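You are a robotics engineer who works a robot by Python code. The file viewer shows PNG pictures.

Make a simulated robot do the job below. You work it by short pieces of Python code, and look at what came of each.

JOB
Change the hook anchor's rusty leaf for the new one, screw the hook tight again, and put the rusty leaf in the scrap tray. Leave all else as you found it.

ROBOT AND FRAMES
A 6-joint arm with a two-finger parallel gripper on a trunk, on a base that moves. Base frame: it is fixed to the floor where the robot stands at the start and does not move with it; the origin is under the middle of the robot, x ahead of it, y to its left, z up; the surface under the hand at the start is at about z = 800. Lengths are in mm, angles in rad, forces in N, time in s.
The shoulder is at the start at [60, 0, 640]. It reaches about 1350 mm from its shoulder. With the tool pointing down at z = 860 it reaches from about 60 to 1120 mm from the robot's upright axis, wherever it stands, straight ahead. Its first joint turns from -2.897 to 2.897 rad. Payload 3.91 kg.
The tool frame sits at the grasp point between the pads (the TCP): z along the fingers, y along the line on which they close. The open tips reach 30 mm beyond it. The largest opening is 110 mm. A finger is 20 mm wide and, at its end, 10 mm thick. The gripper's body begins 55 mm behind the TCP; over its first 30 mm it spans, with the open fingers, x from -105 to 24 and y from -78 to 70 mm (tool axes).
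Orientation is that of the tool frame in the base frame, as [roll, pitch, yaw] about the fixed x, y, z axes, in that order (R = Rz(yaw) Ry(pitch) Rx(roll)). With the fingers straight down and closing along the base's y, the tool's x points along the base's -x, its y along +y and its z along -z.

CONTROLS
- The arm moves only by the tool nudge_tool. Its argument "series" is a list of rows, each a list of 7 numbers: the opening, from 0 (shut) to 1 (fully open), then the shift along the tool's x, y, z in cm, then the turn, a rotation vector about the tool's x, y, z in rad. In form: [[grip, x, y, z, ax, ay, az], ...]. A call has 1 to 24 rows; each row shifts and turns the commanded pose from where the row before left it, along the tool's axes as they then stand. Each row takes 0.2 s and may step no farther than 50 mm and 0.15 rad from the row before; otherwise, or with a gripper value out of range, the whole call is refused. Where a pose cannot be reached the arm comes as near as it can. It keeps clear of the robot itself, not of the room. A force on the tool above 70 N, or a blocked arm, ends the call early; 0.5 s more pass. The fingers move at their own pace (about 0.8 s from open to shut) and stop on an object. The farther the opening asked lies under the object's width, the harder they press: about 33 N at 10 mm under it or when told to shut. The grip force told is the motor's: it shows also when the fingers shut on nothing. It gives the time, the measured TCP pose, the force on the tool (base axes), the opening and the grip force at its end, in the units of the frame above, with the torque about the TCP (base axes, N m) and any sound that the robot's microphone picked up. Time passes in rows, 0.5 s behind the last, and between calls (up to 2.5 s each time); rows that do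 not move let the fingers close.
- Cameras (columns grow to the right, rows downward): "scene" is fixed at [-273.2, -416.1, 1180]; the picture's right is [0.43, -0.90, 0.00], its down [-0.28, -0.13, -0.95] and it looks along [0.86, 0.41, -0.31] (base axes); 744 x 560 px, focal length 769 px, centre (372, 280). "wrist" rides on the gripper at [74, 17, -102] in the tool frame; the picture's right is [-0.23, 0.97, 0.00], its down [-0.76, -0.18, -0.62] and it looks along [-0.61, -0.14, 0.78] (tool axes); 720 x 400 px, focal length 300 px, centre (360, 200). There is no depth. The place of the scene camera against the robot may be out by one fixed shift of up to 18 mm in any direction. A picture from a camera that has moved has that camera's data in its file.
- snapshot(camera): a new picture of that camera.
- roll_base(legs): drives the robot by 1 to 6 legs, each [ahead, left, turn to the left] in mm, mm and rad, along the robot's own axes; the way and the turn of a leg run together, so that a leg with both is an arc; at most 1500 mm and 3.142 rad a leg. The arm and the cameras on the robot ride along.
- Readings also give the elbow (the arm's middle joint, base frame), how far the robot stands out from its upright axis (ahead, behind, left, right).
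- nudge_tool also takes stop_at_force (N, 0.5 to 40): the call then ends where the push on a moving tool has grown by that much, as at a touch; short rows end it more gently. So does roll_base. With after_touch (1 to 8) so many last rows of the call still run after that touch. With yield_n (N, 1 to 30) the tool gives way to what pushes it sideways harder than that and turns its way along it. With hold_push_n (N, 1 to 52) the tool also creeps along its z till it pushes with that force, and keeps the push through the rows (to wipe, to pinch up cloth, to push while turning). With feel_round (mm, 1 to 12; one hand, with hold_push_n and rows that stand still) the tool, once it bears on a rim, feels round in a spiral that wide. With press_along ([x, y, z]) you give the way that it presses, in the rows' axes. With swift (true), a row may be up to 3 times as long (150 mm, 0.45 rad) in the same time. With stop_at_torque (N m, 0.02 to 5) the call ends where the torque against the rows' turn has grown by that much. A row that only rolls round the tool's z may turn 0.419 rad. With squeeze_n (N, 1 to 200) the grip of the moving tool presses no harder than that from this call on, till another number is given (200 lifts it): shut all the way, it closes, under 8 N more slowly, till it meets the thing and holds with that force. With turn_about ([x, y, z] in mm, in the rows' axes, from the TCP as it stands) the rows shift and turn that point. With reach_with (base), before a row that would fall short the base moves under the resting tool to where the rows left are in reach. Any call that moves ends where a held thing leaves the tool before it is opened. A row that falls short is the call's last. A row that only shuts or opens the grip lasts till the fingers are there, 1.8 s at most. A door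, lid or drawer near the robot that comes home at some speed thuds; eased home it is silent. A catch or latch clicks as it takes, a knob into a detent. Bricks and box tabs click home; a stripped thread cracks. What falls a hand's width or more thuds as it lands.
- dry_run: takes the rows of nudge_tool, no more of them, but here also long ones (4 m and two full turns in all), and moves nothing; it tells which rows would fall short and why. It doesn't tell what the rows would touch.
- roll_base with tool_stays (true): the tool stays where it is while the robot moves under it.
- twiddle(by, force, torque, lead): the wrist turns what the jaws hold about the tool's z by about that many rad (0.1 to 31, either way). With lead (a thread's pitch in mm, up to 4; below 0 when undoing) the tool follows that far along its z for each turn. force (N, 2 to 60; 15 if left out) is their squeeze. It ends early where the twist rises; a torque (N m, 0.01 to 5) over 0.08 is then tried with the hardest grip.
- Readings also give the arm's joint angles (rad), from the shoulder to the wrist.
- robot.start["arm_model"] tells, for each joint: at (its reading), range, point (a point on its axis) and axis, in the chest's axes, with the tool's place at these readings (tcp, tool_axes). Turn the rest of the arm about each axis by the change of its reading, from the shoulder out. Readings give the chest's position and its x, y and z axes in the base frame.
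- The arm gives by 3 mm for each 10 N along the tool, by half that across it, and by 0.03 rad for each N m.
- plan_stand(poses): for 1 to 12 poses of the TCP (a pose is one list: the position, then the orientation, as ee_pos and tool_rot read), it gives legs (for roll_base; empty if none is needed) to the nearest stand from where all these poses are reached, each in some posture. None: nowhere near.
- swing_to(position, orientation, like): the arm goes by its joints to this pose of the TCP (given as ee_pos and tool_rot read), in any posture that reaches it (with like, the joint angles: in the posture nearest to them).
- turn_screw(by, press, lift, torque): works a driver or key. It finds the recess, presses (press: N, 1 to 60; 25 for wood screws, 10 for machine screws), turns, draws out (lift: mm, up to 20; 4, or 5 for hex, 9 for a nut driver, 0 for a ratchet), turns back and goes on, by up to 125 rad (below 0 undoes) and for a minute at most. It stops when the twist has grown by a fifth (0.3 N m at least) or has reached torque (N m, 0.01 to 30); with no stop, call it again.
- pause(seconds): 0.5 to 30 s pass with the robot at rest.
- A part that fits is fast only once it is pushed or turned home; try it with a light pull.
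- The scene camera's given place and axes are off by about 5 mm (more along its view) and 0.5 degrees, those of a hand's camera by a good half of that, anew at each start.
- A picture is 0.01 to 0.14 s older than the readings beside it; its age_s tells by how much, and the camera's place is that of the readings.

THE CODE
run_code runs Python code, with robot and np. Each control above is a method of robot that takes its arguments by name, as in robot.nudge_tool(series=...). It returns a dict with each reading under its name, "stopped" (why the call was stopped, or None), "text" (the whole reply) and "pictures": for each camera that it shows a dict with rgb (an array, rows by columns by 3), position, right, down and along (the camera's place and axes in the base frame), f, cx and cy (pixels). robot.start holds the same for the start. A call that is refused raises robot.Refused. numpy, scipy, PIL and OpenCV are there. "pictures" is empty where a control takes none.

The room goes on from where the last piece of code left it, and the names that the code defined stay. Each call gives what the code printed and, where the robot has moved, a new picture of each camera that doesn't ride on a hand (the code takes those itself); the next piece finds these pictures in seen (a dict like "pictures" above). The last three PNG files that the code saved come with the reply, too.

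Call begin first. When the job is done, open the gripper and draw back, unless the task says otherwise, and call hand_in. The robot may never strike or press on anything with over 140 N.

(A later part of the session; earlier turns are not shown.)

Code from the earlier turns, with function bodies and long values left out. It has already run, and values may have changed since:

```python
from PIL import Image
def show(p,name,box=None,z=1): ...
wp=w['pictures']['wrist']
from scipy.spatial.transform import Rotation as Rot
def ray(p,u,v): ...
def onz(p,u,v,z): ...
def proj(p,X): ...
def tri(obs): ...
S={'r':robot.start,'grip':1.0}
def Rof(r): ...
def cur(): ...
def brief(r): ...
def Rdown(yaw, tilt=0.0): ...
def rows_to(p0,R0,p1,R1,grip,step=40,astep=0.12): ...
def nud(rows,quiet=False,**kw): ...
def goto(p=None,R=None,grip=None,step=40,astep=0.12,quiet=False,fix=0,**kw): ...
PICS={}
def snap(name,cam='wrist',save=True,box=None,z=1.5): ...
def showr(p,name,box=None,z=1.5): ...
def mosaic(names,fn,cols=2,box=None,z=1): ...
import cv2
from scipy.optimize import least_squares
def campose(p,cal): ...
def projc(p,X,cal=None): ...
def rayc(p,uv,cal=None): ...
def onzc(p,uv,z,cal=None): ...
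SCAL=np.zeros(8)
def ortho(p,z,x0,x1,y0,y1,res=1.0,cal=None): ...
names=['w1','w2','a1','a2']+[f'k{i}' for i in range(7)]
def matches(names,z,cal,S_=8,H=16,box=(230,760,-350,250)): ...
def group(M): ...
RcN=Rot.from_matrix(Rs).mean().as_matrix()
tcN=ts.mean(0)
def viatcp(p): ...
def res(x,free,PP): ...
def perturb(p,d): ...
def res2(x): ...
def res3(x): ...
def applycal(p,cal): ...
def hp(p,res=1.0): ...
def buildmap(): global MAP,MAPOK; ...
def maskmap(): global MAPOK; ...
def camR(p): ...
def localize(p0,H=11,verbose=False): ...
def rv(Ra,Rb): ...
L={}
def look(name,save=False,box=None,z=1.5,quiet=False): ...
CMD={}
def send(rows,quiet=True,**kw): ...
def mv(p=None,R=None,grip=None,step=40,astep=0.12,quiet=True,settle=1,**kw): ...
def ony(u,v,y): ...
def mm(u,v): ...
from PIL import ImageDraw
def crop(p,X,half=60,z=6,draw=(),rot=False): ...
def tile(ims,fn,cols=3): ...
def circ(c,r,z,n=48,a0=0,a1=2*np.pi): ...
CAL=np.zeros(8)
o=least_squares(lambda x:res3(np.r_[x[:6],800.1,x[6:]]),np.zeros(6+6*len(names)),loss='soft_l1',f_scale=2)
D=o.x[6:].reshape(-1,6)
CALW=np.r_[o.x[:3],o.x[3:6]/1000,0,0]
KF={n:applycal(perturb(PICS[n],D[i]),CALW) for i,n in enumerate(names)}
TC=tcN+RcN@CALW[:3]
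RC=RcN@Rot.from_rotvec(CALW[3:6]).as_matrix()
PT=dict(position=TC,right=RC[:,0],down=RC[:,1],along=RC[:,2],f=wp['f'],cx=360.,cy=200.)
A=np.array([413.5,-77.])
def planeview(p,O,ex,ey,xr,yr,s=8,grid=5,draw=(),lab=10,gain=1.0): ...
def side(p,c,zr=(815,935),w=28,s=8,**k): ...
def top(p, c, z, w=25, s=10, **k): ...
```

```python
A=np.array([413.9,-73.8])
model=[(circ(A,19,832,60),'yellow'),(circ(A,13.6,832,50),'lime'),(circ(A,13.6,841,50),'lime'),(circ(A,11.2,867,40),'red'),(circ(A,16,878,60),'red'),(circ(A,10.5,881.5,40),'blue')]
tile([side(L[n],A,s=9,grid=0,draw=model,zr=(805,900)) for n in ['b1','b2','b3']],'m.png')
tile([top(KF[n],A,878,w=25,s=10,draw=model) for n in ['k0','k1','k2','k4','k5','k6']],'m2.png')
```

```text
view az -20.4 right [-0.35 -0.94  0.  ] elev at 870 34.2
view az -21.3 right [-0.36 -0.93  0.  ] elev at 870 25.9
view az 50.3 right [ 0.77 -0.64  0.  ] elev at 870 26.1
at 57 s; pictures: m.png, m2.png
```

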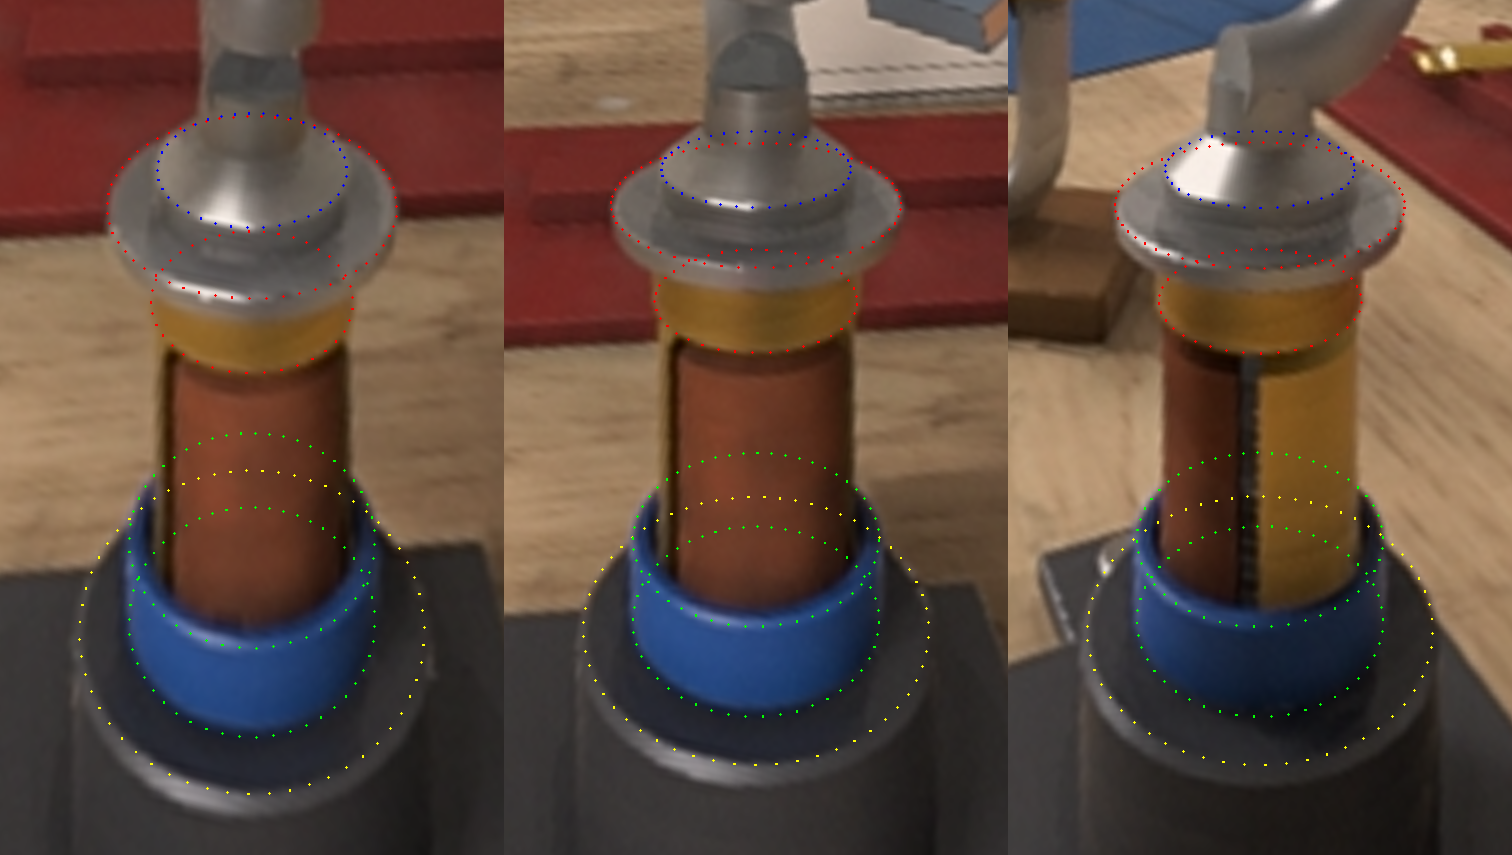

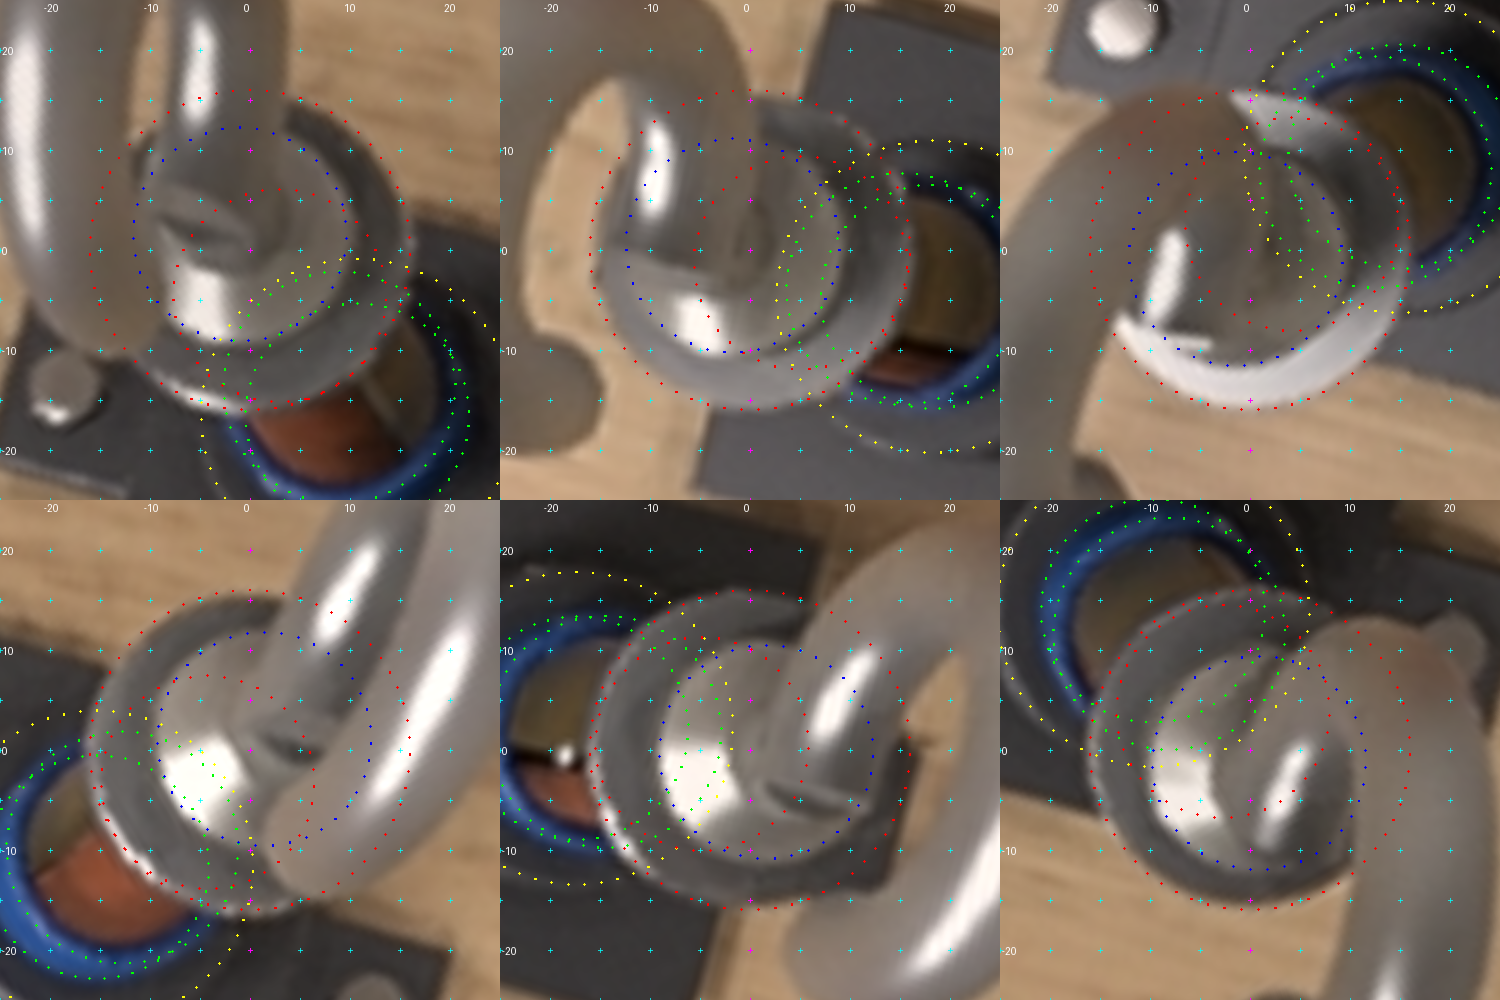

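```python
mv([410,-88,990],Rdown(1.0,-0.6))
mv([480,-40,990],Rdown(-0.27,0))
mv([625,70,960],Rdown(-0.27,0))
mv([625,70,880],Rdown(-0.27,0),quiet=False)
q=look('n1',save=True,z=2)
mv([610,-110,900],Rdown(-0.27,0))
q=look('n2')
mv([545,-260,900],Rdown(-0.27,0),quiet=False)
q=look('n3')
mosaic(['n2','n3'],'m.png',cols=1,box=(0,0,720,280),z=2)
```

```text
t 63.3 pos [624.7, 71.7, 878.0] rot [-3.138, 0.002, 2.872] F [0.1, 0.0, 0.1] T [-0.01, 0.0, 0.02] w 109.8 ff 0.0 stop None
    joints allow a turn about the tool's z of: [2.618, -3.316]
n1 n 88 err 0.09 tool [623.19  70.42 880.31] cmd-err [-1.81  0.42  0.31] [-4.44 -0.31  0.01]
n2 n 136 err 0.04 tool [ 607.46 -111.63  901.88] cmd-err [-2.54 -1.63  1.88] [ 2.96 -2.74 -0.23]
t 66.9 pos [545.7, -259.8, 900.3] rot [-3.14, 0.002, 2.872] F [0.0, -0.2, -0.5] T [0.01, 0.01, 0.01] w 109.8 ff 0.0 stop None
    joints allow a turn about the tool's z of: [3.142, -2.793]
n3 n 132 err 0.05 tool [ 544.2  -259.1   901.97] cmd-err [-0.8   0.9   1.97] [-2.22 -0.9   0.46]
at 67 s; pictures: scene, n1.png, m.png
```

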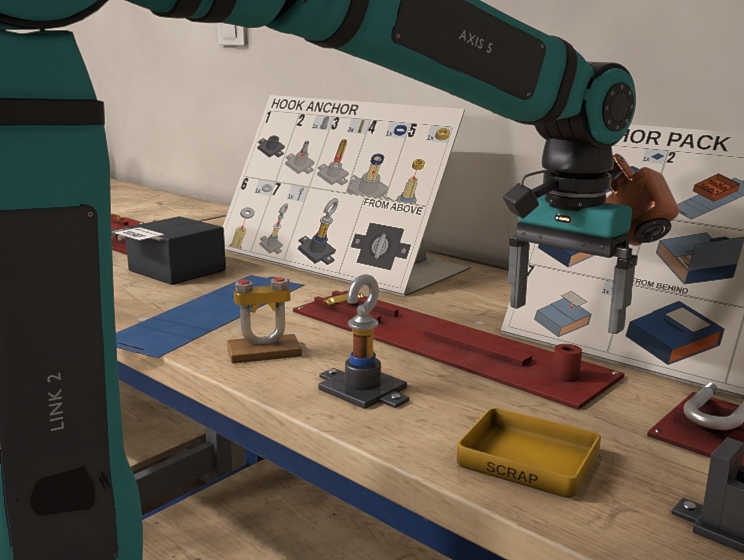

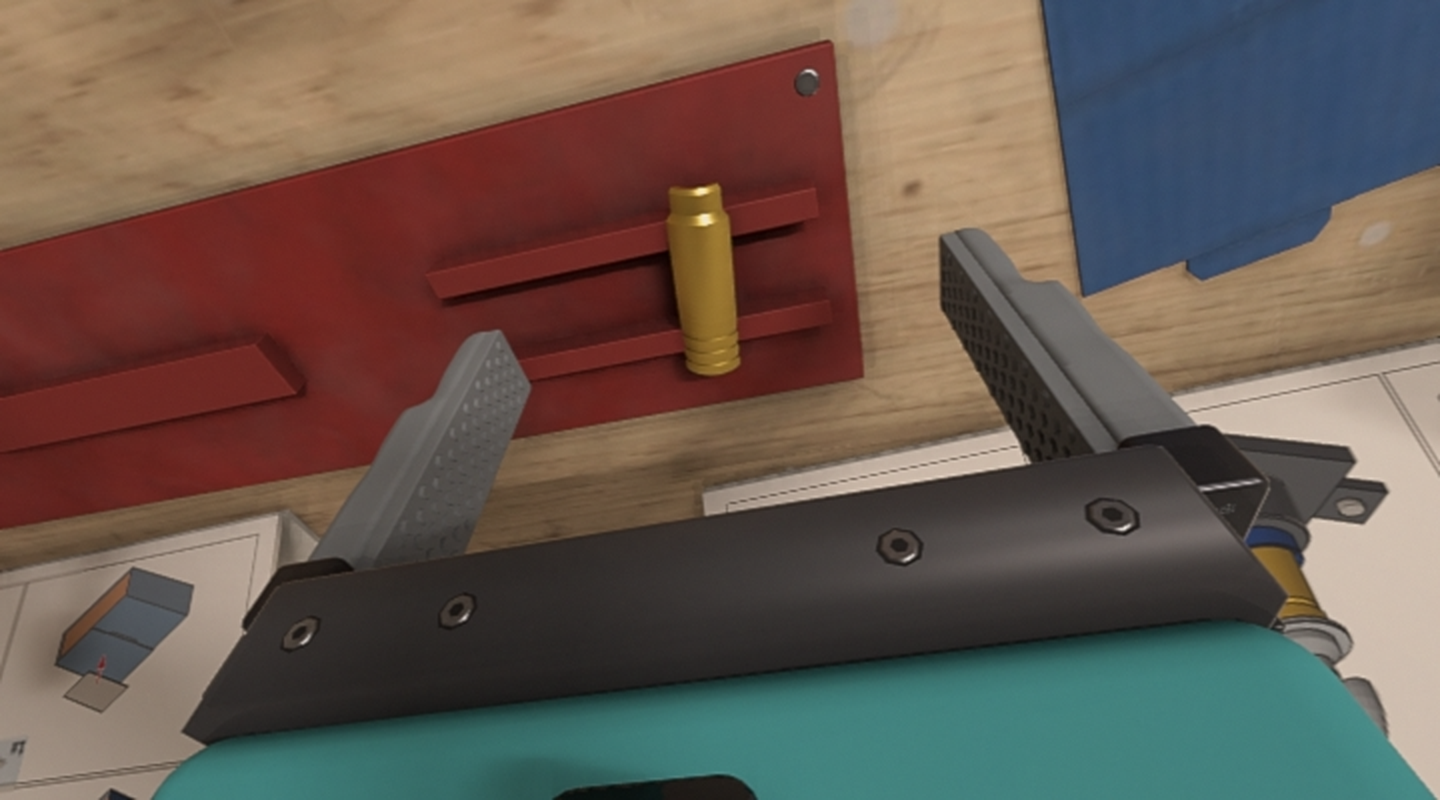

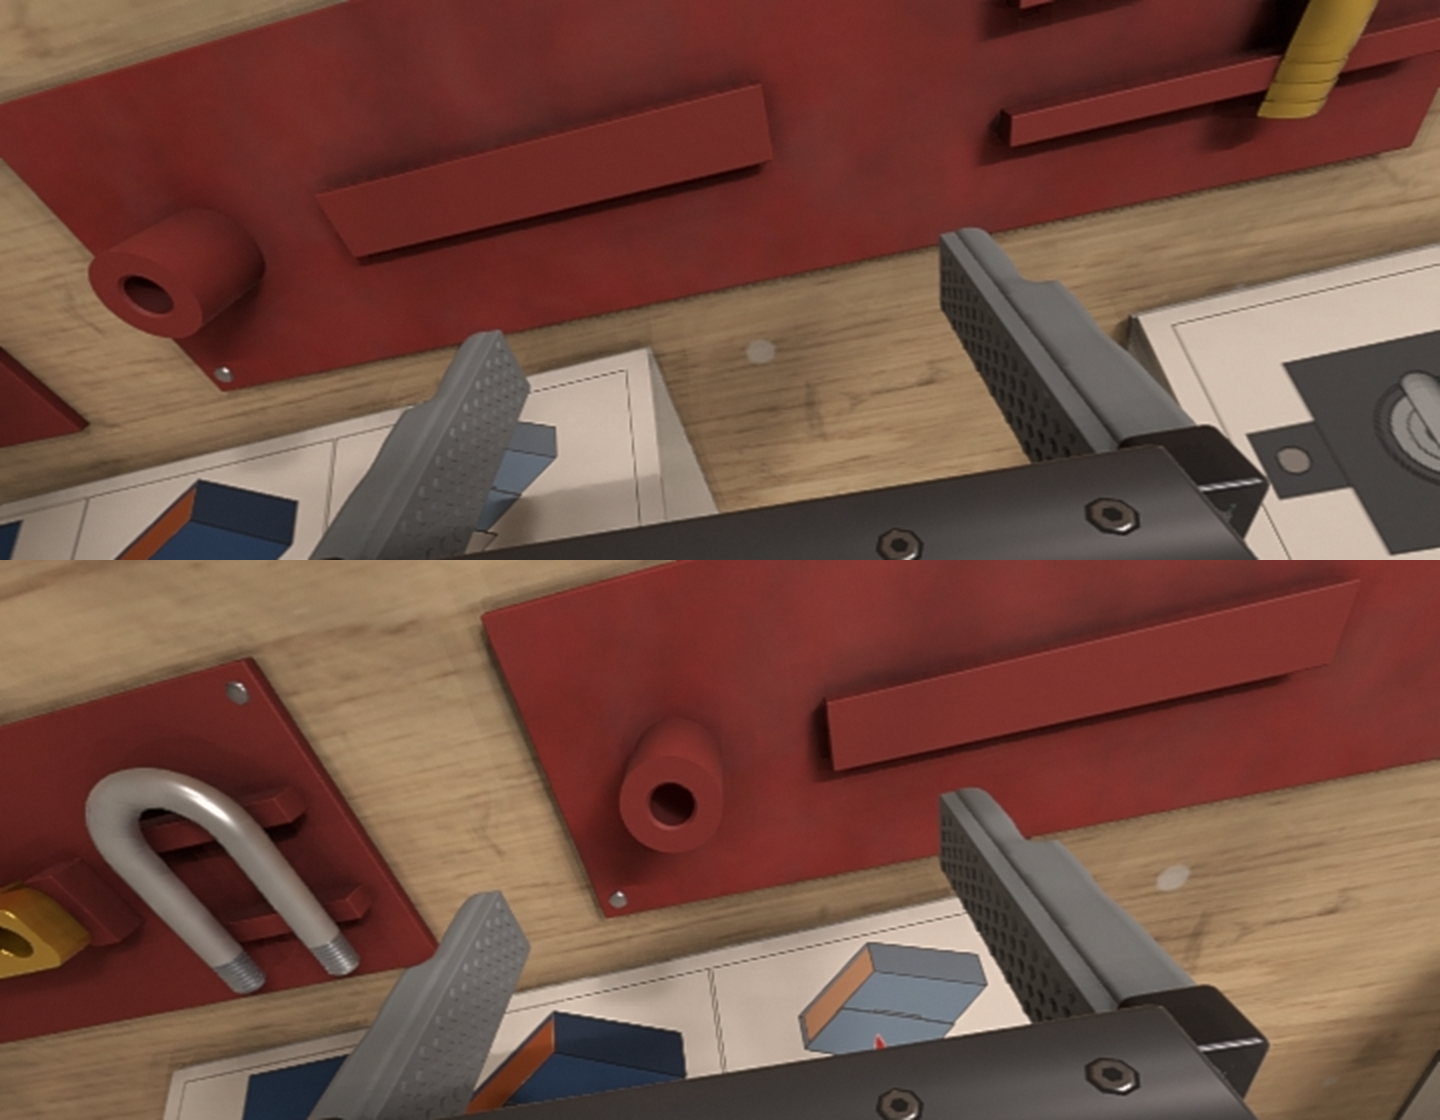

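```python
n1,n2,n3=L['n1'],L['n2'],L['n3']
def T(*obs):
    X,e=tri(obs);print(X,np.round(np.abs(e).max(),2));return X
print('socket');SK=T((n2,148/2,292/2),(n3,672/2,(804-560)/2))
print('bar');
b1_=T((n2,318/2,194/2),(n3,827/2,(701-560)/2));b2_=T((n2,358/2,257/2),(n3,835/2,(770-560)/2))
b3_=T((n2,762/2,84/2),(n3,1359/2,(580-560)/2),(n1,257/2,343/2));b4_=T((n2,773/2,159/2),(n3,1327/2,(664-560)/2),(n1,297/2,395/2))
print('plate');T((n2,223/2,374/2),(n3,617/2,(899-560)/2))
print('rail');T((n1,817/2,188/2),(KF['w1'],573/1.5,207/1.5))
tile([top(n3,SK[:2],SK[2],w=25,s=10),top(n2,SK[:2],SK[2],w=25,s=10),top(KF['k0'],SK[:2],SK[2],w=25,s=10)],'m.png')
c=onzc(n1,[352,140],814);print(c)
tile([top(n,c[:2],814,w=40,s=6.5) for n in (n1,KF['w1'],KF['k2'],KF['k4'])],'m2.png',cols=2)
```

```text
socket
[ 532.53 -267.53  838.5 ] 0.66
bar
[ 536.66 -216.88  811.92] 0.05
[ 557.63 -222.81  812.39] 0.16
[576.46 -79.32 812.86] 0.22
[596.81 -85.66 813.45] 0.72
plate
[ 567.29 -316.28  805.93] 0.01
rail
[619.13 103.9  811.36] 1.46
[627.56  63.31 814.  ]
at 67 s; pictures: m.png, m2.png
```

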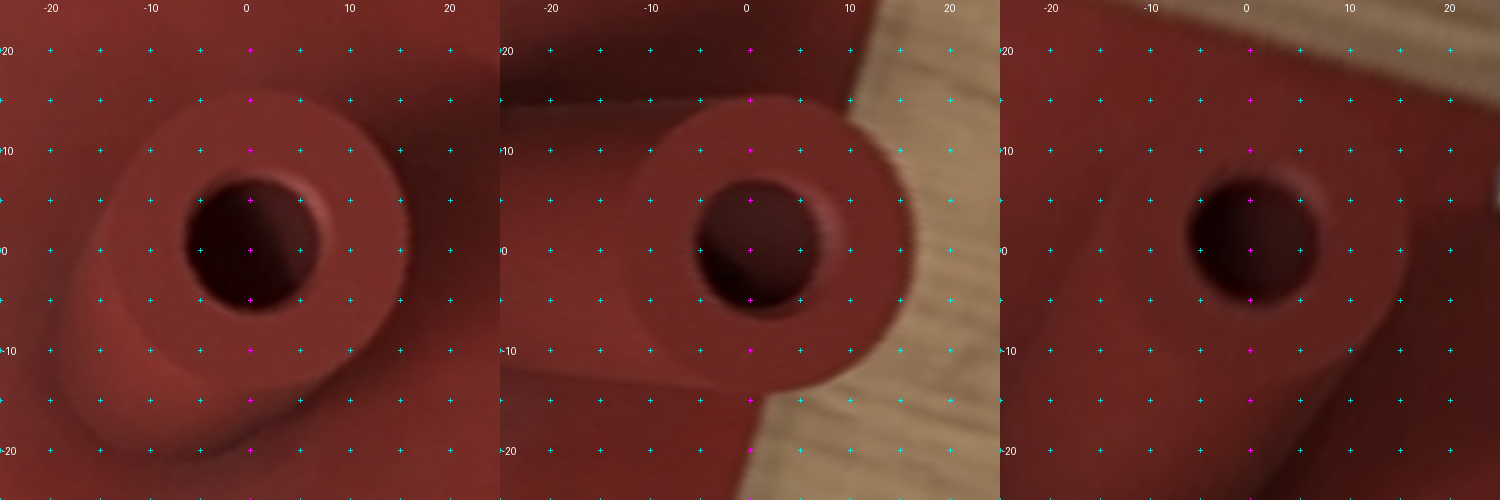

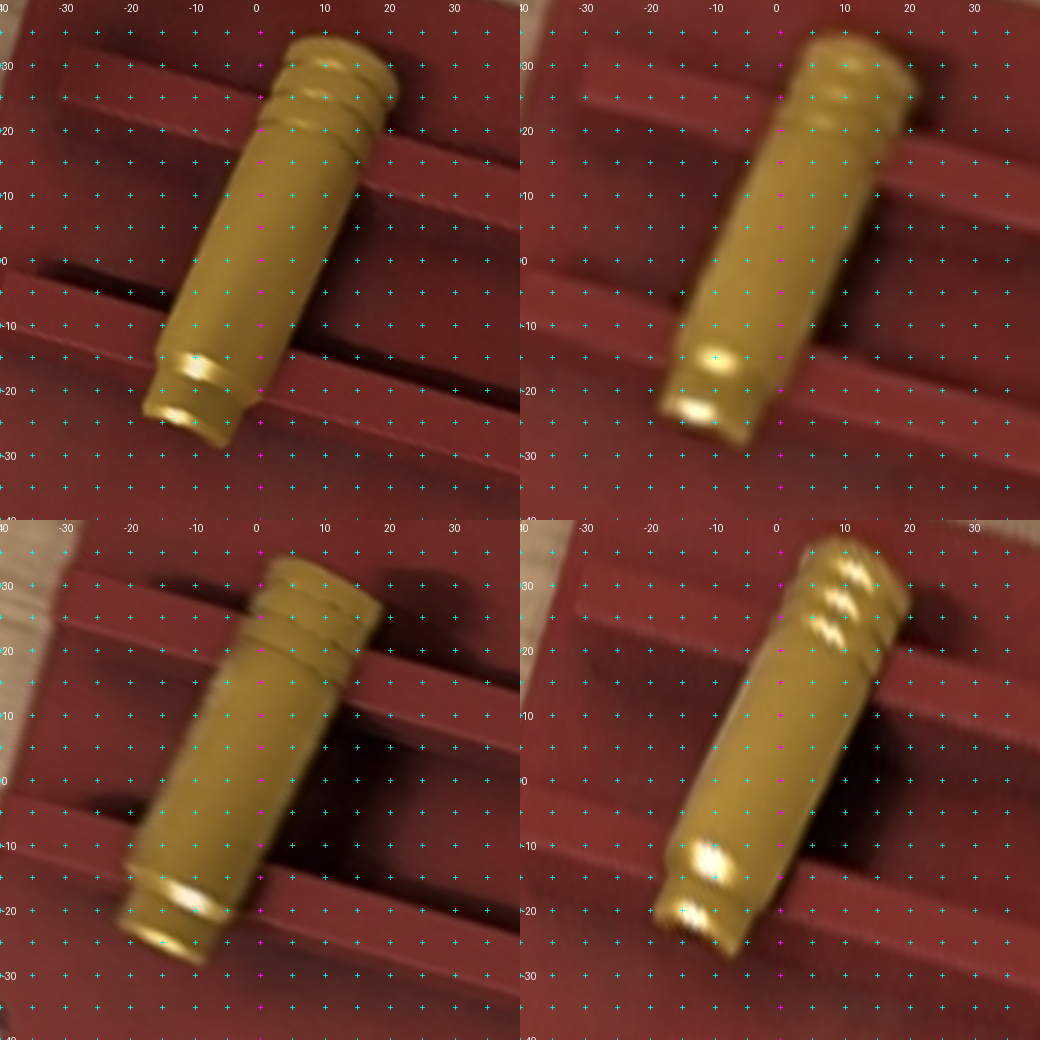

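```python
SK=np.array([533.6,-268.5,839.5])
OFF={'p':np.array([1.7,0,-1.7]),'r':np.zeros(3)}
def tgt(P,R): return np.array(P,float)+OFF['p'],Rot.from_rotvec(OFF['r']).as_matrix()@R
def mvt(P,R,**k): return mv(*tgt(P,R),**k)
def servo(P,R,name='sv',back=(0,0,5),n=4,tol=0.15,pt=(0,0,25),rtol=3.0):
    P=np.array(P,float);back=np.array(back,float);pt=np.array(pt,float)
    for i in range(n):
        mvt(P+back,R,settle=0);r=mvt(P,R,step=2.5,settle=2)
        q=look(name,quiet=True)
        er=rv(q['Rt'],R);ep=q['Pt']-P;et=ep+(q['Rt']-R)@pt
        print('servo',i,'n',q['nm'],'%.2f'%q['err'],'pt err',et,'rot',er,'F',r['force'])
        if r['stopped'] or q['nm']<15: break
        if np.abs(et[:2]).max()<tol and abs(et[2])<2*tol and np.abs(er).max()<rtol: break
        if i<n-1:
            if np.abs(er).max()>=rtol*0.7: OFF['r']=OFF['r']-er/1000;OFF['p']=OFF['p']-ep
            else: OFF['p']=OFF['p']-et
    return q
mv([500,-220,1000],Rdown(-0.27,0))
mv([415,-74,1000],Rdown(-0.27,0),grip=0.55)
q=servo([*A,965],Rdown(-0.27),'h0')
tile([top(q,A,925,w=30,s=10),top(KF['k1'],A,922,w=30,s=10),top(KF['k5'],A,922,w=30,s=10)],'m.png')
```

```text
servo 0 n 415 0.04 pt err [ 2.63  0.37 -2.24] rot [-2.58  1.3  -0.31] F [0.8, 0.3, 0.3]
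servo 1 n 413 0.04 pt err [-0.42 -0.95  0.66] rot [ 1.23 -4.86 -0.14] F [1.0, -0.5, -0.5]
servo 2 n 418 0.04 pt err [-0.47  0.85  0.67] rot [-2.45  4.11 -0.23] F [-0.1, -0.5, 0.0]
servo 3 n 417 0.04 pt err [-0.11 -0.61 -0.03] rot [ 1.3  -2.73 -0.18] F [0.1, 0.0, -0.8]
at 76 s; pictures: scene, m.png
```

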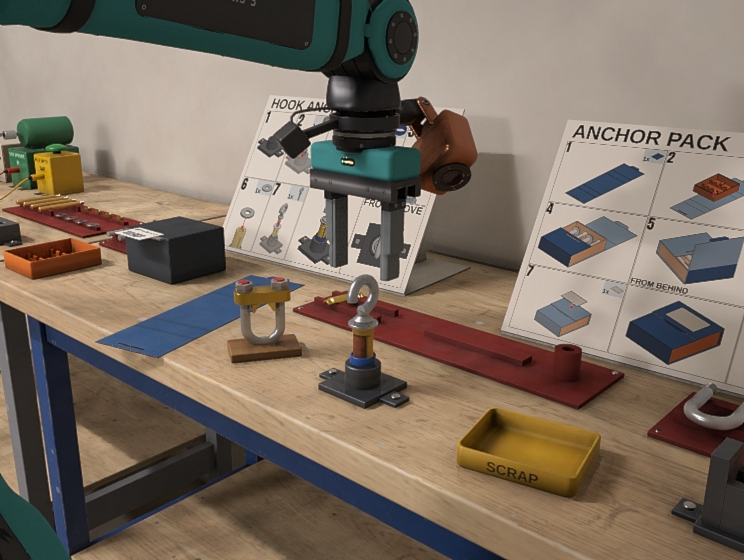

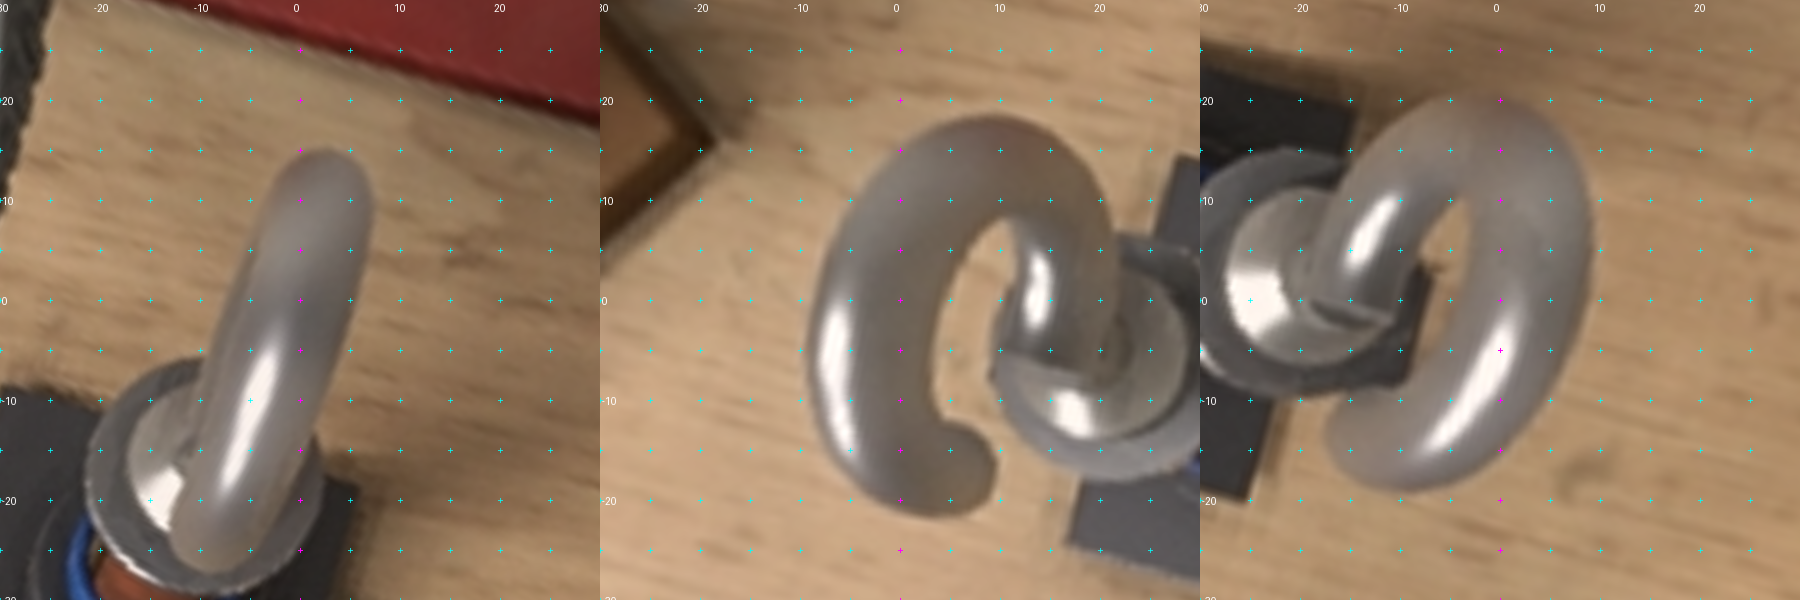

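```python
AM=robot.start['arm_model']
def fk(qj):
    Tm=np.eye(4);ax=[];pts=[]
    for i in range(7):
        a=np.array(AM['axis'][i],float);pt=np.array(AM['point'][i],float)
        if np.linalg.norm(a)==0: ax.append(a);pts.append(pt);continue
        a/=np.linalg.norm(a)
        ax.append(Tm[:3,:3]@a);pts.append(Tm[:3,:3]@pt+Tm[:3,3])
        Ri=Rot.from_rotvec(a*(qj[i]-AM['at'][i])).as_matrix();Ti=np.eye(4);Ti[:3,:3]=Ri;Ti[:3,3]=pt-Ri@pt;Tm=Tm@Ti
    p=Tm[:3,:3]@np.array(AM['tcp'])+Tm[:3,3];R=Tm[:3,:3]@np.array(AM['tool_axes']).T
    J=np.array([np.r_[np.cross(ax[i],p-pts[i]),ax[i]] for i in (0,1,3,4,5,6)]).T
    return p,R,J
qj=S['r']['joint angles'];p_,R_,J=fk(qj);print(qj,p_+[62.6,1.3,639.1]);print(np.linalg.solve(J,[0,0,-10,0,0,0])*1000)
BL=np.array([4,4,5,10,10,10])/1000.
def predelta(d=(0,0,-1),sc=1.0):
    J=fk(S['r']['joint angles'])[2];dq=np.linalg.solve(J,np.r_[np.array(d,float)*10,0,0,0])
    s=np.where(np.abs(dq)>BL*0.08,np.sign(dq),1.0)
    return -J@(s*BL*sc)
print(predelta())
def approach(P,R,d=(0,0,-1),back=2.0,sc=1.0):
    dl=predelta(d,sc);P=np.array(P,float)
    mvt(P+dl[:3]-np.array(d)*back,Rot.from_rotvec(dl[3:]).as_matrix()@R,settle=1)
    return mvt(P,R,step=2.0,astep=0.006,settle=2)
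def servo(P,R,name='sv',d=(0,0,-1),n=4,tol=0.15,pt=(0,0,25),rtol=2.5,sc=1.0):
    P=np.array(P,float);pt=np.array(pt,float)
    if np.linalg.norm(tgt(P,R)[0]-CMD['p'])>15: mvt(P-np.array(d)*4,R)
    for i in range(n):
        r=approach(P,R,d,sc=sc)
        q=look(name,quiet=True)
        er=rv(q['Rt'],R);ep=q['Pt']-P;et=ep+(q['Rt']-R)@pt
        print('servo',i,'n',q['nm'],'%.2f'%q['err'],'pt err',et,'rot',er,'F',r['force'])
        if r['stopped'] or q['nm']<15: break
        if np.abs(et[:2]).max()<tol and abs(et[2])<2*tol and np.abs(er).max()<rtol: break
        if i<n-1: OFF['r']=OFF['r']-er/1000;OFF['p']=OFF['p']-ep
    return q
q=servo([*A,965],Rdown(-0.27),'h0')
mvt([*A,925],Rdown(-0.27),step=10,settle=2,quiet=False)
q=look('h1',save=True,z=2);print(q['Pt']-[*A,925],rv(q['Rt'],Rdown(-0.27)))
```

```text
[0.209, -0.4, 0.0, 2.115, 0.002, 1.424, 0.061] [411.65 -74.93 967.08]
[  0.07   1.03  17.57   0.01 -18.6   -0.11]
[-2.26 -0.13  4.17 -0.01  0.    0.02]
servo 0 n 416 0.04 pt err [-0.65 -0.09 -0.73] rot [ 1.42  0.65 -0.51] F [0.9, 0.1, -0.2]
servo 1 n 416 0.04 pt err [0.09 0.69 0.47] rot [ 5.78 -3.36 -0.68] F [-0.4, -1.0, 0.5]
servo 2 n 417 0.04 pt err [ 0.14 -0.81  1.12] rot [-5.86  3.16  8.05] F [0.0, 0.7, -0.3]
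servo 3 n 415 0.04 pt err [-0.61  0.4  -0.61] rot [-2.27 -3.84 -0.8 ] F [0.3, -0.1, 0.2]
t 85.4 pos [413.3, -73.0, 922.8] rot [-3.141, 0.005, 2.87] F [-0.8, 1.4, 1.5] T [0.06, 0.02, 0.0] w 60.6 ff 0.0 stop None
    mean force: [-0.1, 0.16, -0.43] | joints allow a turn about the tool's z of: [2.793, -2.967]
h1 n 317 err 0.05 tool [413.47 -72.63 923.67] cmd-err [-0.78  1.3   0.32] [-4.69 -2.83  5.48]
[-0.43  1.17 -1.33] [-2.21 -3.83 -0.7 ]
at 85 s; pictures: scene, h1.png
```

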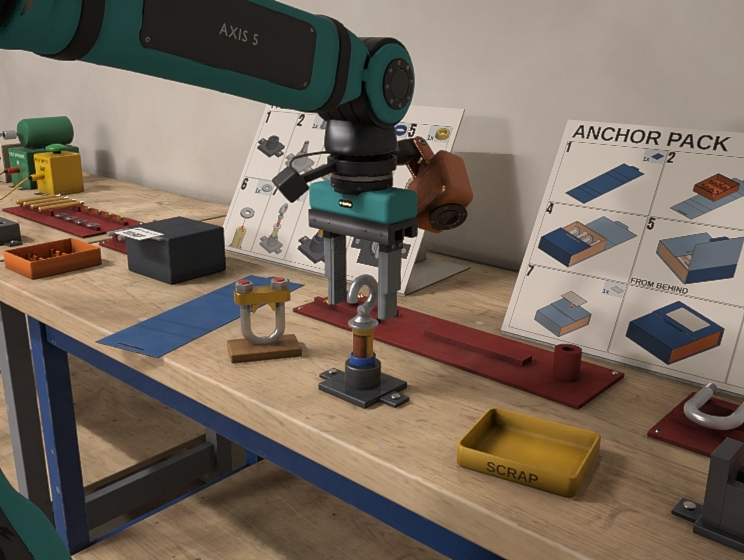

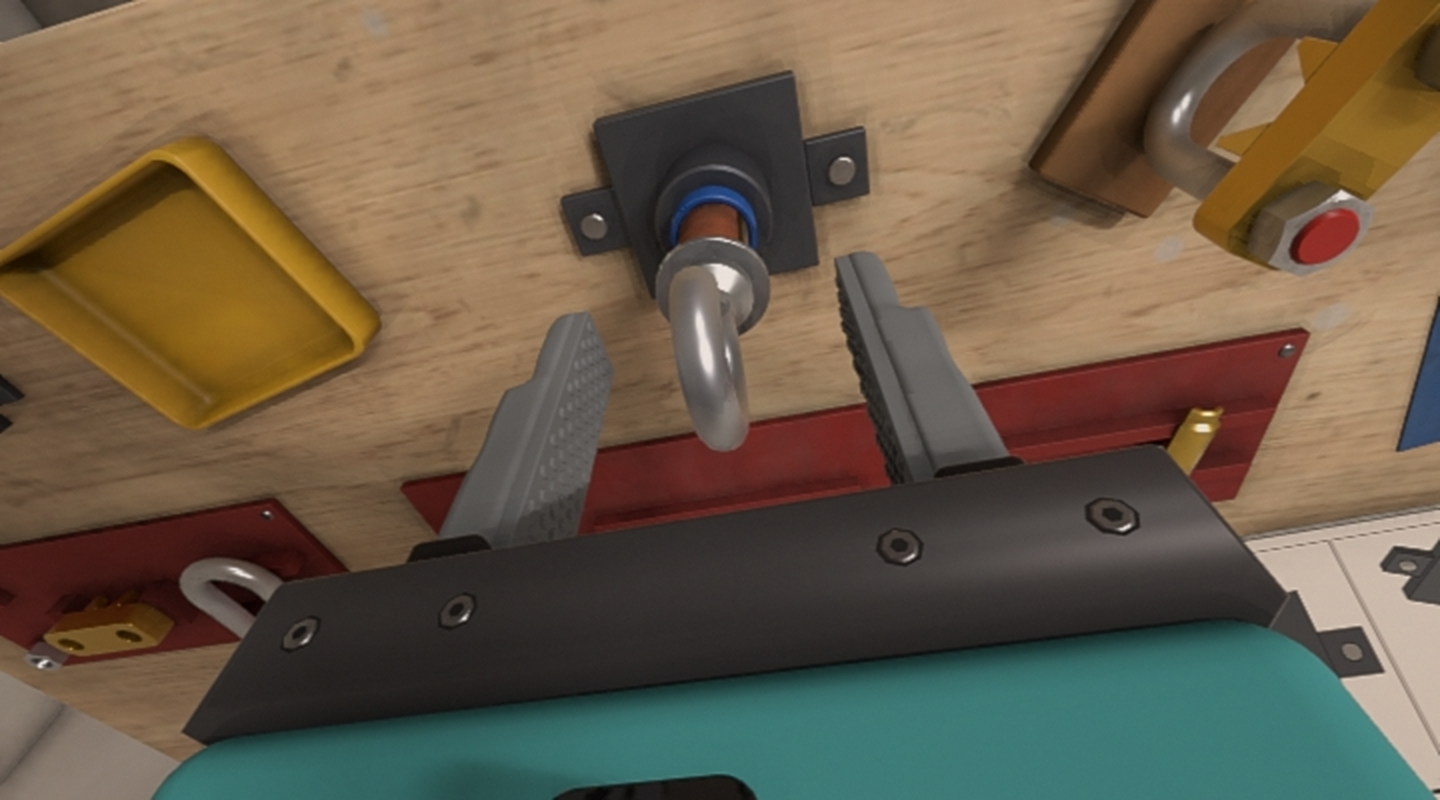

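```python
J=fk(S['r']['joint angles'])[2]
P0,R0=CMD['p'].copy(),CMD['R'].copy()
unit=np.array([0.5,0.5,0.5,1.5,1.5,1.5])/1000
base=None
for k in [0,1,2,3,4,5,6,8,10,9,8,7,6,5,4,2,0,1,2,2,2]:
    dx=J@(unit*k)
    mv(P0+dx[:3],Rot.from_rotvec(dx[3:]).as_matrix()@R0,settle=1)
    q=look('x',quiet=True)
    e=np.linalg.solve(J,np.r_[q['Pt']-P0,rv(q['Rt'],R0)/1000])*1000
    if base is None: base=e
    print(k,'cmd',unit[[0,3]]*k*1000,'act',e-base,'err',e-unit*k*1000)
```

```text
0 cmd [0. 0.] act [0. 0. 0. 0. 0. 0.] err [-4.23 -3.22  1.53 -4.04 -2.43 -0.34]
1 cmd [0.5 1.5] act [ 1.25  0.6  -0.61  2.78  2.54  1.69] err [-3.49 -3.12  0.42 -2.76 -1.4  -0.14]
2 cmd [1. 3.] act [ 3.4   2.09 -1.57  6.97  5.93  3.93] err [-1.84 -2.13 -1.04 -0.07  0.5   0.59]
3 cmd [1.5 4.5] act [ 3.42  2.08 -1.52  6.91  5.91  3.88] err [-2.31 -2.64 -1.49 -1.63 -1.02 -0.96]
4 cmd [2. 6.] act [3.97 0.12 1.55 6.88 4.77 3.32] err [-2.27 -5.1   1.07 -3.16 -3.67 -3.02]
5 cmd [2.5 7.5] act [ 6.12  5.91 -2.08  8.5  15.46  8.97] err [-0.61  0.19 -3.05 -3.04  5.53  1.13]
6 cmd [3. 9.] act [ 5.23  5.64 -0.13  8.45 14.28 10.39] err [-2.   -0.57 -1.6  -4.59  2.85  1.05]
8 cmd [ 4. 12.] act [ 7.05  6.61  0.61 14.58 17.75  7.57] err [-1.18 -0.61 -1.86 -1.46  3.31 -4.76]
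10 cmd [ 5. 15.] act [ 6.51  7.04  2.65 15.5  17.39 16.4 ] err [-2.72 -1.18 -0.83 -3.54 -0.04  1.06]
9 cmd [ 4.5 13.5] act [ 5.42  6.22  2.97 15.48 17.97 17.6 ] err [-3.31 -1.5  -0.   -2.06  2.03  3.77]
8 cmd [ 4. 12.] act [ 6.42  6.22  1.46 15.46 19.34 16.66] err [-1.81 -1.   -1.02 -0.58  4.91  4.32]
7 cmd [ 3.5 10.5] act [ 5.43  5.97  1.33 12.68 18.38 14.98] err [-2.3  -0.75 -0.64 -1.86  5.45  4.14]
6 cmd [3. 9.] act [ 7.04  3.11  3.06 12.49 11.9   8.15] err [-0.2  -3.11  1.59 -0.55  0.47 -1.19]
5 cmd [2.5 7.5] act [ 7.13  3.95  0.66 13.12 12.45  7.67] err [ 0.4  -1.77 -0.31  1.58  2.52 -0.16]
4 cmd [2. 6.] act [ 8.04  4.24 -1.23 13.1  14.34  6.78] err [ 1.8  -0.98 -1.7   3.07  5.91  0.44]
2 cmd [1. 3.] act [ 3.46  4.3  -3.31  5.31 12.    4.14] err [-1.77  0.09 -2.78 -1.73  6.57  0.8 ]
0 cmd [0. 0.] act [ 4.74 -0.09 -0.7   3.99  3.33  3.11] err [ 0.51 -3.31  0.83 -0.05  0.89  2.78]
1 cmd [0.5 1.5] act [ 2.11  0.12 -0.7   3.62  2.36  5.94] err [-2.62 -3.6   0.32 -1.92 -1.57  4.1 ]
2 cmd [1. 3.] act [ 1.85  0.35 -0.82  3.74  2.29  6.17] err [-3.38 -3.87 -0.3  -3.3  -3.14  2.83]
2 cmd [1. 3.] act [ 1.8   0.29 -0.79  3.72  2.27  6.24] err [-3.43 -3.93 -0.26 -3.32 -3.17  2.91]
2 cmd [1. 3.] act [ 1.83  0.31 -0.81  3.73  2.28  6.23] err [-3.4  -3.91 -0.28 -3.31 -3.16  2.89]
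at 96 s; pictures: scene
```

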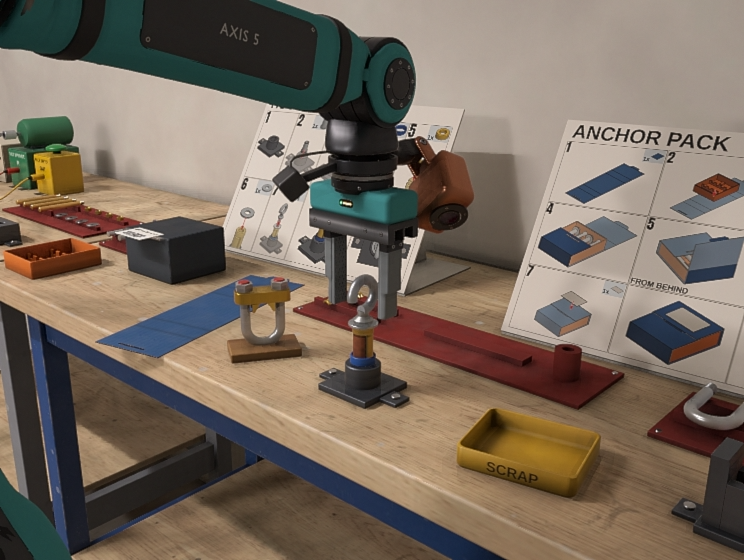

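```python
mv(P0,R0,settle=1)
def rep(tag):
    q=look('x',quiet=True);p,R=cur()
    print(tag,'true-cmd',q['Pt']-CMD['p'],rv(q['Rt'],CMD['R']),'| read-cmd',p-CMD['p'],rv(R,CMD['R']))
rep('0')
for d in [(0,0,3),(0,0,3),(0,0,-3),(0,0,-3),(0,1,0),(0,1,0),(0,-1,0),(0,-1,0),(0,.3,0),(0,.3,0),(0,.3,0),(0,.3,0),(.3,0,0),(.3,0,0),(.3,0,0),(0,0,0),(0,0,0),(0,0,20),(0,0,-20)]:
    mv(CMD['p']+d,settle=0);rep(str(d))
```

```text
0 true-cmd [-0.81  1.    0.67] [-0.77 -2.17 -3.46] | read-cmd [-1.25  0.63 -0.25] [ 0.72 -0.95 -1.41]
(0, 0, 3) true-cmd [-0.72  0.53  0.64] [-0.73 -2.49 -3.47] | read-cmd [-0.75  0.23  0.45] [ 0.72 -0.95 -1.41]
(0, 0, 3) true-cmd [-1.    0.78  0.83] [-0.66 -2.09 -3.49] | read-cmd [-0.55  1.03  0.75] [ 0.72 -0.95 -1.41]
(0, 0, -3) true-cmd [-0.74  0.55  1.1 ] [-0.6  -1.61 -3.4 ] | read-cmd [-0.65  0.33 -0.55] [ 0.72 -0.95 -1.41]
(0, 0, -3) true-cmd [-0.23  0.61  0.75] [-0.64 -1.79 -3.52] | read-cmd [-0.15  2.03 -0.55] [ 0.72 -0.95 -1.41]
(0, 1, 0) true-cmd [0.13 0.38 1.53] [-0.72 -2.23 -3.33] | read-cmd [-0.25  1.03  0.05] [ 0.72 -0.95 -1.41]
(0, 1, 0) true-cmd [ 0.24 -0.51  1.7 ] [-0.75 -2.   -3.31] | read-cmd [-0.25  0.03  0.05] [ 0.72 -0.95 -1.41]
(0, -1, 0) true-cmd [-0.77  0.23  0.82] [-0.62 -1.91 -3.49] | read-cmd [-0.15  0.53 -0.85] [ 0.72 -0.95 -1.41]
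(0, -1, 0) true-cmd [-0.56 -0.12  0.68] [-0.57 -2.11 -3.56] | read-cmd [-0.65  0.43 -1.05] [ 0.72 -0.95 -1.41]
(0, 0.3, 0) true-cmd [-0.43 -0.62  0.69] [-0.57 -2.05 -3.51] | read-cmd [-0.65  0.03 -1.05] [ 0.72 -0.95 -1.41]
(0, 0.3, 0) true-cmd [-1.12  0.33  0.7 ] [-0.74 -1.99 -3.35] | read-cmd [-0.95  0.43 -0.75] [ 0.72 -0.95 -1.41]
(0, 0.3, 0) true-cmd [-1.26  0.22  0.69] [-0.76 -2.11 -3.34] | read-cmd [-0.95  0.13 -0.85] [ 0.72 -0.95 -1.41]
(0, 0.3, 0) true-cmd [-0.83  0.63  0.68] [-0.75 -2.18 -3.34] | read-cmd [-0.35  0.13  0.15] [ 0.72 -0.95 -1.41]
(0.3, 0, 0) true-cmd [-0.97  0.78  0.68] [-0.84 -2.18 -3.4 ] | read-cmd [-0.65  0.13  0.25] [ 0.72 -0.95 -1.41]
(0.3, 0, 0) true-cmd [-1.2   0.4   1.55] [-0.71 -2.23 -3.44] | read-cmd [-0.45  0.33  0.95] [ 0.72 -0.95 -1.41]
(0.3, 0, 0) true-cmd [-1.49  0.29  1.75] [-0.62 -2.11 -3.44] | read-cmd [-0.75  0.33  0.95] [ 0.72 -0.95 -1.41]
(0, 0, 0) true-cmd [-1.49  0.29  1.71] [-0.68 -2.11 -3.41] | read-cmd [-0.75  0.33  0.95] [ 0.72 -0.95 -1.41]
(0, 0, 0) true-cmd [-1.5  0.3  1.7] [-0.64 -2.07 -3.38] | read-cmd [-0.75  0.33  0.95] [ 0.72 -0.95 -1.41]
(0, 0, 20) true-cmd [-1.53 -0.26  0.75] [-0.89 -2.89 -3.48] | read-cmd [-1.15 -0.97  0.75] [ 0.72 -0.95 -1.41]
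(0, 0, -20) true-cmd [-0.62  0.04 -0.21] [-0.48 -1.11 -3.29] | read-cmd [-0.95  0.43 -0.45] [ 0.72 -0.95 -1.41]
at 106 s; pictures: scene
```

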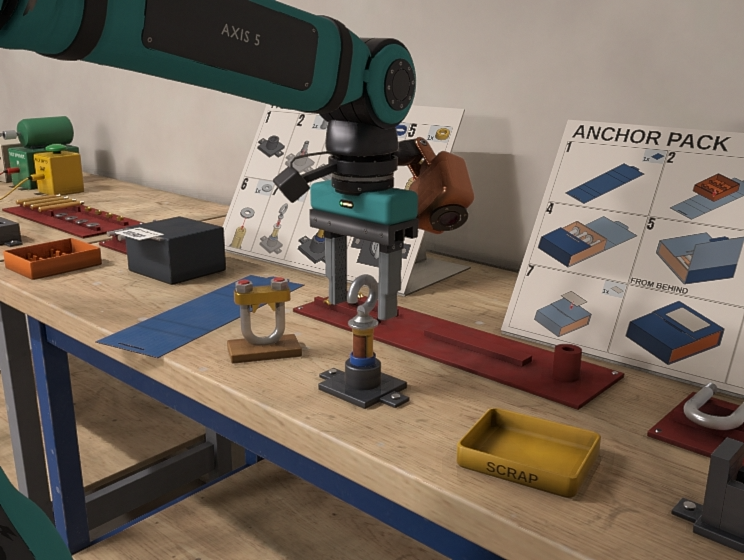

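```python
KFb={'p':np.array([-0.8,0.35,0.85]),'n':10,'r':np.zeros(3),'nr':3}
def tgt(P,R): return np.array(P,float)-KFb['p'],Rot.from_rotvec(-KFb['r']/1000).as_matrix()@R
def learn(q,rot=False):
    if q['nm']<15: return
    KFb['n']=min(KFb['n']+1,8);KFb['p']=KFb['p']+(q['Pt']-CMD['p']-KFb['p'])/KFb['n']
    if rot: KFb['nr']=min(KFb['nr']+1,8);KFb['r']=KFb['r']+(rv(q['Rt'],CMD['R'])-KFb['r'])/KFb['nr']
def rebase():
    CMD['p'],CMD['R']=cur();KFb['p']=np.zeros(3);KFb['n']=1;KFb['r']=np.zeros(3);KFb['nr']=1
def send(rows,quiet=True,**kw):
    r=nud(rows,quiet=quiet,**kw)
    for w in rows:
        CMD['p']=CMD['p']+CMD['R']@np.array(w[1:4])*10;CMD['R']=CMD['R']@Rot.from_rotvec(w[4:7]).as_matrix()
    if r['stopped']:
        rebase()
        if quiet: brief(r)
    return r
def mv(p=None,R=None,grip=None,step=40,astep=0.12,quiet=True,settle=1,**kw):
    p=CMD['p'] if p is None else np.array(p,float);R=CMD['R'] if R is None else R
    g=S['grip'] if grip is None else grip
    rows=rows_to(CMD['p'],CMD['R'],p,R,g,step,astep)+[[float(g),0,0,0,0,0,0]]*settle
    for w in rows:
        for i in range(1,7):
            if abs(w[i])<1e-9: w[i]=0.0
    while rows:
        r=send(rows[:24],**kw);rows=rows[24:]
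        if r['stopped']: break
    if not quiet and not r['stopped']: brief(r)
    return r
def servo(P,R,name='sv',back=(0,0,1.2),n=14,tol=0.25,ztol=0.5,pt=(0,0,25),rtol=5,verbose=False):
    P=np.array(P,float);pt=np.array(pt,float);back=np.array(back,float)
    r=mvt(P,R);newrot=True
    for i in range(n):
        q=look(name,quiet=True);learn(q,newrot)
        er=rv(q['Rt'],R);et=q['Pt']-P+(q['Rt']-R)@pt
        if verbose: print(' ',i,et,er)
        good=np.linalg.norm(et[:2])<tol and abs(et[2])<ztol and np.abs(er).max()<rtol
        if good or r['stopped'] or q['nm']<15 or i==n-1: break
        newrot=np.abs(er).max()>=rtol
        if newrot:
            mv(tgt(P,R)[0]+back,Rot.from_rotvec([0,0,0.012]).as_matrix()@CMD['R'],settle=0);r=mvt(P,R,settle=0)
        else:
            Pc=tgt(P,R)[0]-(q['Rt']-R)@pt
            mv(Pc+back,settle=0);r=mv(Pc,settle=0)
    print('servo',name,'tries',i+1,'n',q['nm'],'%.2f'%q['err'],'pt err',et,'rot',er,'F',r['force'])
    return q
def mf(n=3):
    r=send([[S['grip'],0,0,0,0,0,0]]*n)
    import re
    m=re.search(r'mean force: \[(.*?)\]',r['text']);return np.array([float(x) for x in m.group(1).split(',')])
def grip(g,n=1,**kw):
    r=send([[g,0,0,0,0,0,0]]*n,**kw);return r
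q=servo([*A,925],Rdown(-0.27),'h1',verbose=True)
snap('sc_h0','scene',save=False)
print(mf(6))
r=grip(0.25);r=grip(0.0,squeeze_n=200);brief(r);print(mf(6))
q=look('h2',save=True,z=2)
```

```text
0 [-0.17 -0.04 -0.78] [ 1.88 -1.85 -0.66]
  1 [-0.44 -0.61  0.61] [ 2.04 -1.51 -0.72]
  2 [ 0.32 -0.25  0.27] [ 1.92 -1.72 -0.9 ]
  3 [-0.24  0.05  0.64] [ 1.98 -1.46 -0.94]
  4 [0.17 0.4  0.76] [ 1.89 -1.64 -1.05]
  5 [0.21 0.51 0.72] [ 1.85 -1.49 -1.04]
  6 [ 0.22 -0.22  0.84] [ 1.85 -1.79 -0.77]
  7 [ 0.11 -0.51  0.83] [ 1.94 -1.61 -0.9 ]
  8 [ 0.02 -0.38  0.71] [ 1.93 -1.62 -0.86]
  9 [-0.13 -0.53  0.95] [ 1.92 -1.61 -0.91]
  10 [ 0.87 -0.44 -0.24] [ 1.91 -1.44 -0.88]
  11 [-0.04 -0.13  0.21] [ 1.98 -1.5  -0.97]
servo h1 tries 12 n 317 0.04 pt err [-0.04 -0.13  0.21] rot [ 1.98 -1.5  -0.97] F [0.3, 0.2, -0.2]
[0.08 0.04 0.18]
t 120.4 pos [414.1, -73.8, 923.3] rot [3.141, 0.0, 2.87] F [-0.3, 0.0, -0.8] T [-0.05, 0.03, -0.01] w 10.9 ff 32.8 stop None
    mean force: [-0.64, -0.47, 0.29] | joints allow a turn about the tool's z of: [2.793, -2.967]
[-0.29 -0.88 -0.01]
h2 n 342 err 0.05 tool [414.38 -73.68 925.15] cmd-err [-0.17  0.26  1.67] [-0.7   1.12 -0.91]
at 122 s; pictures: scene, h2.png
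```

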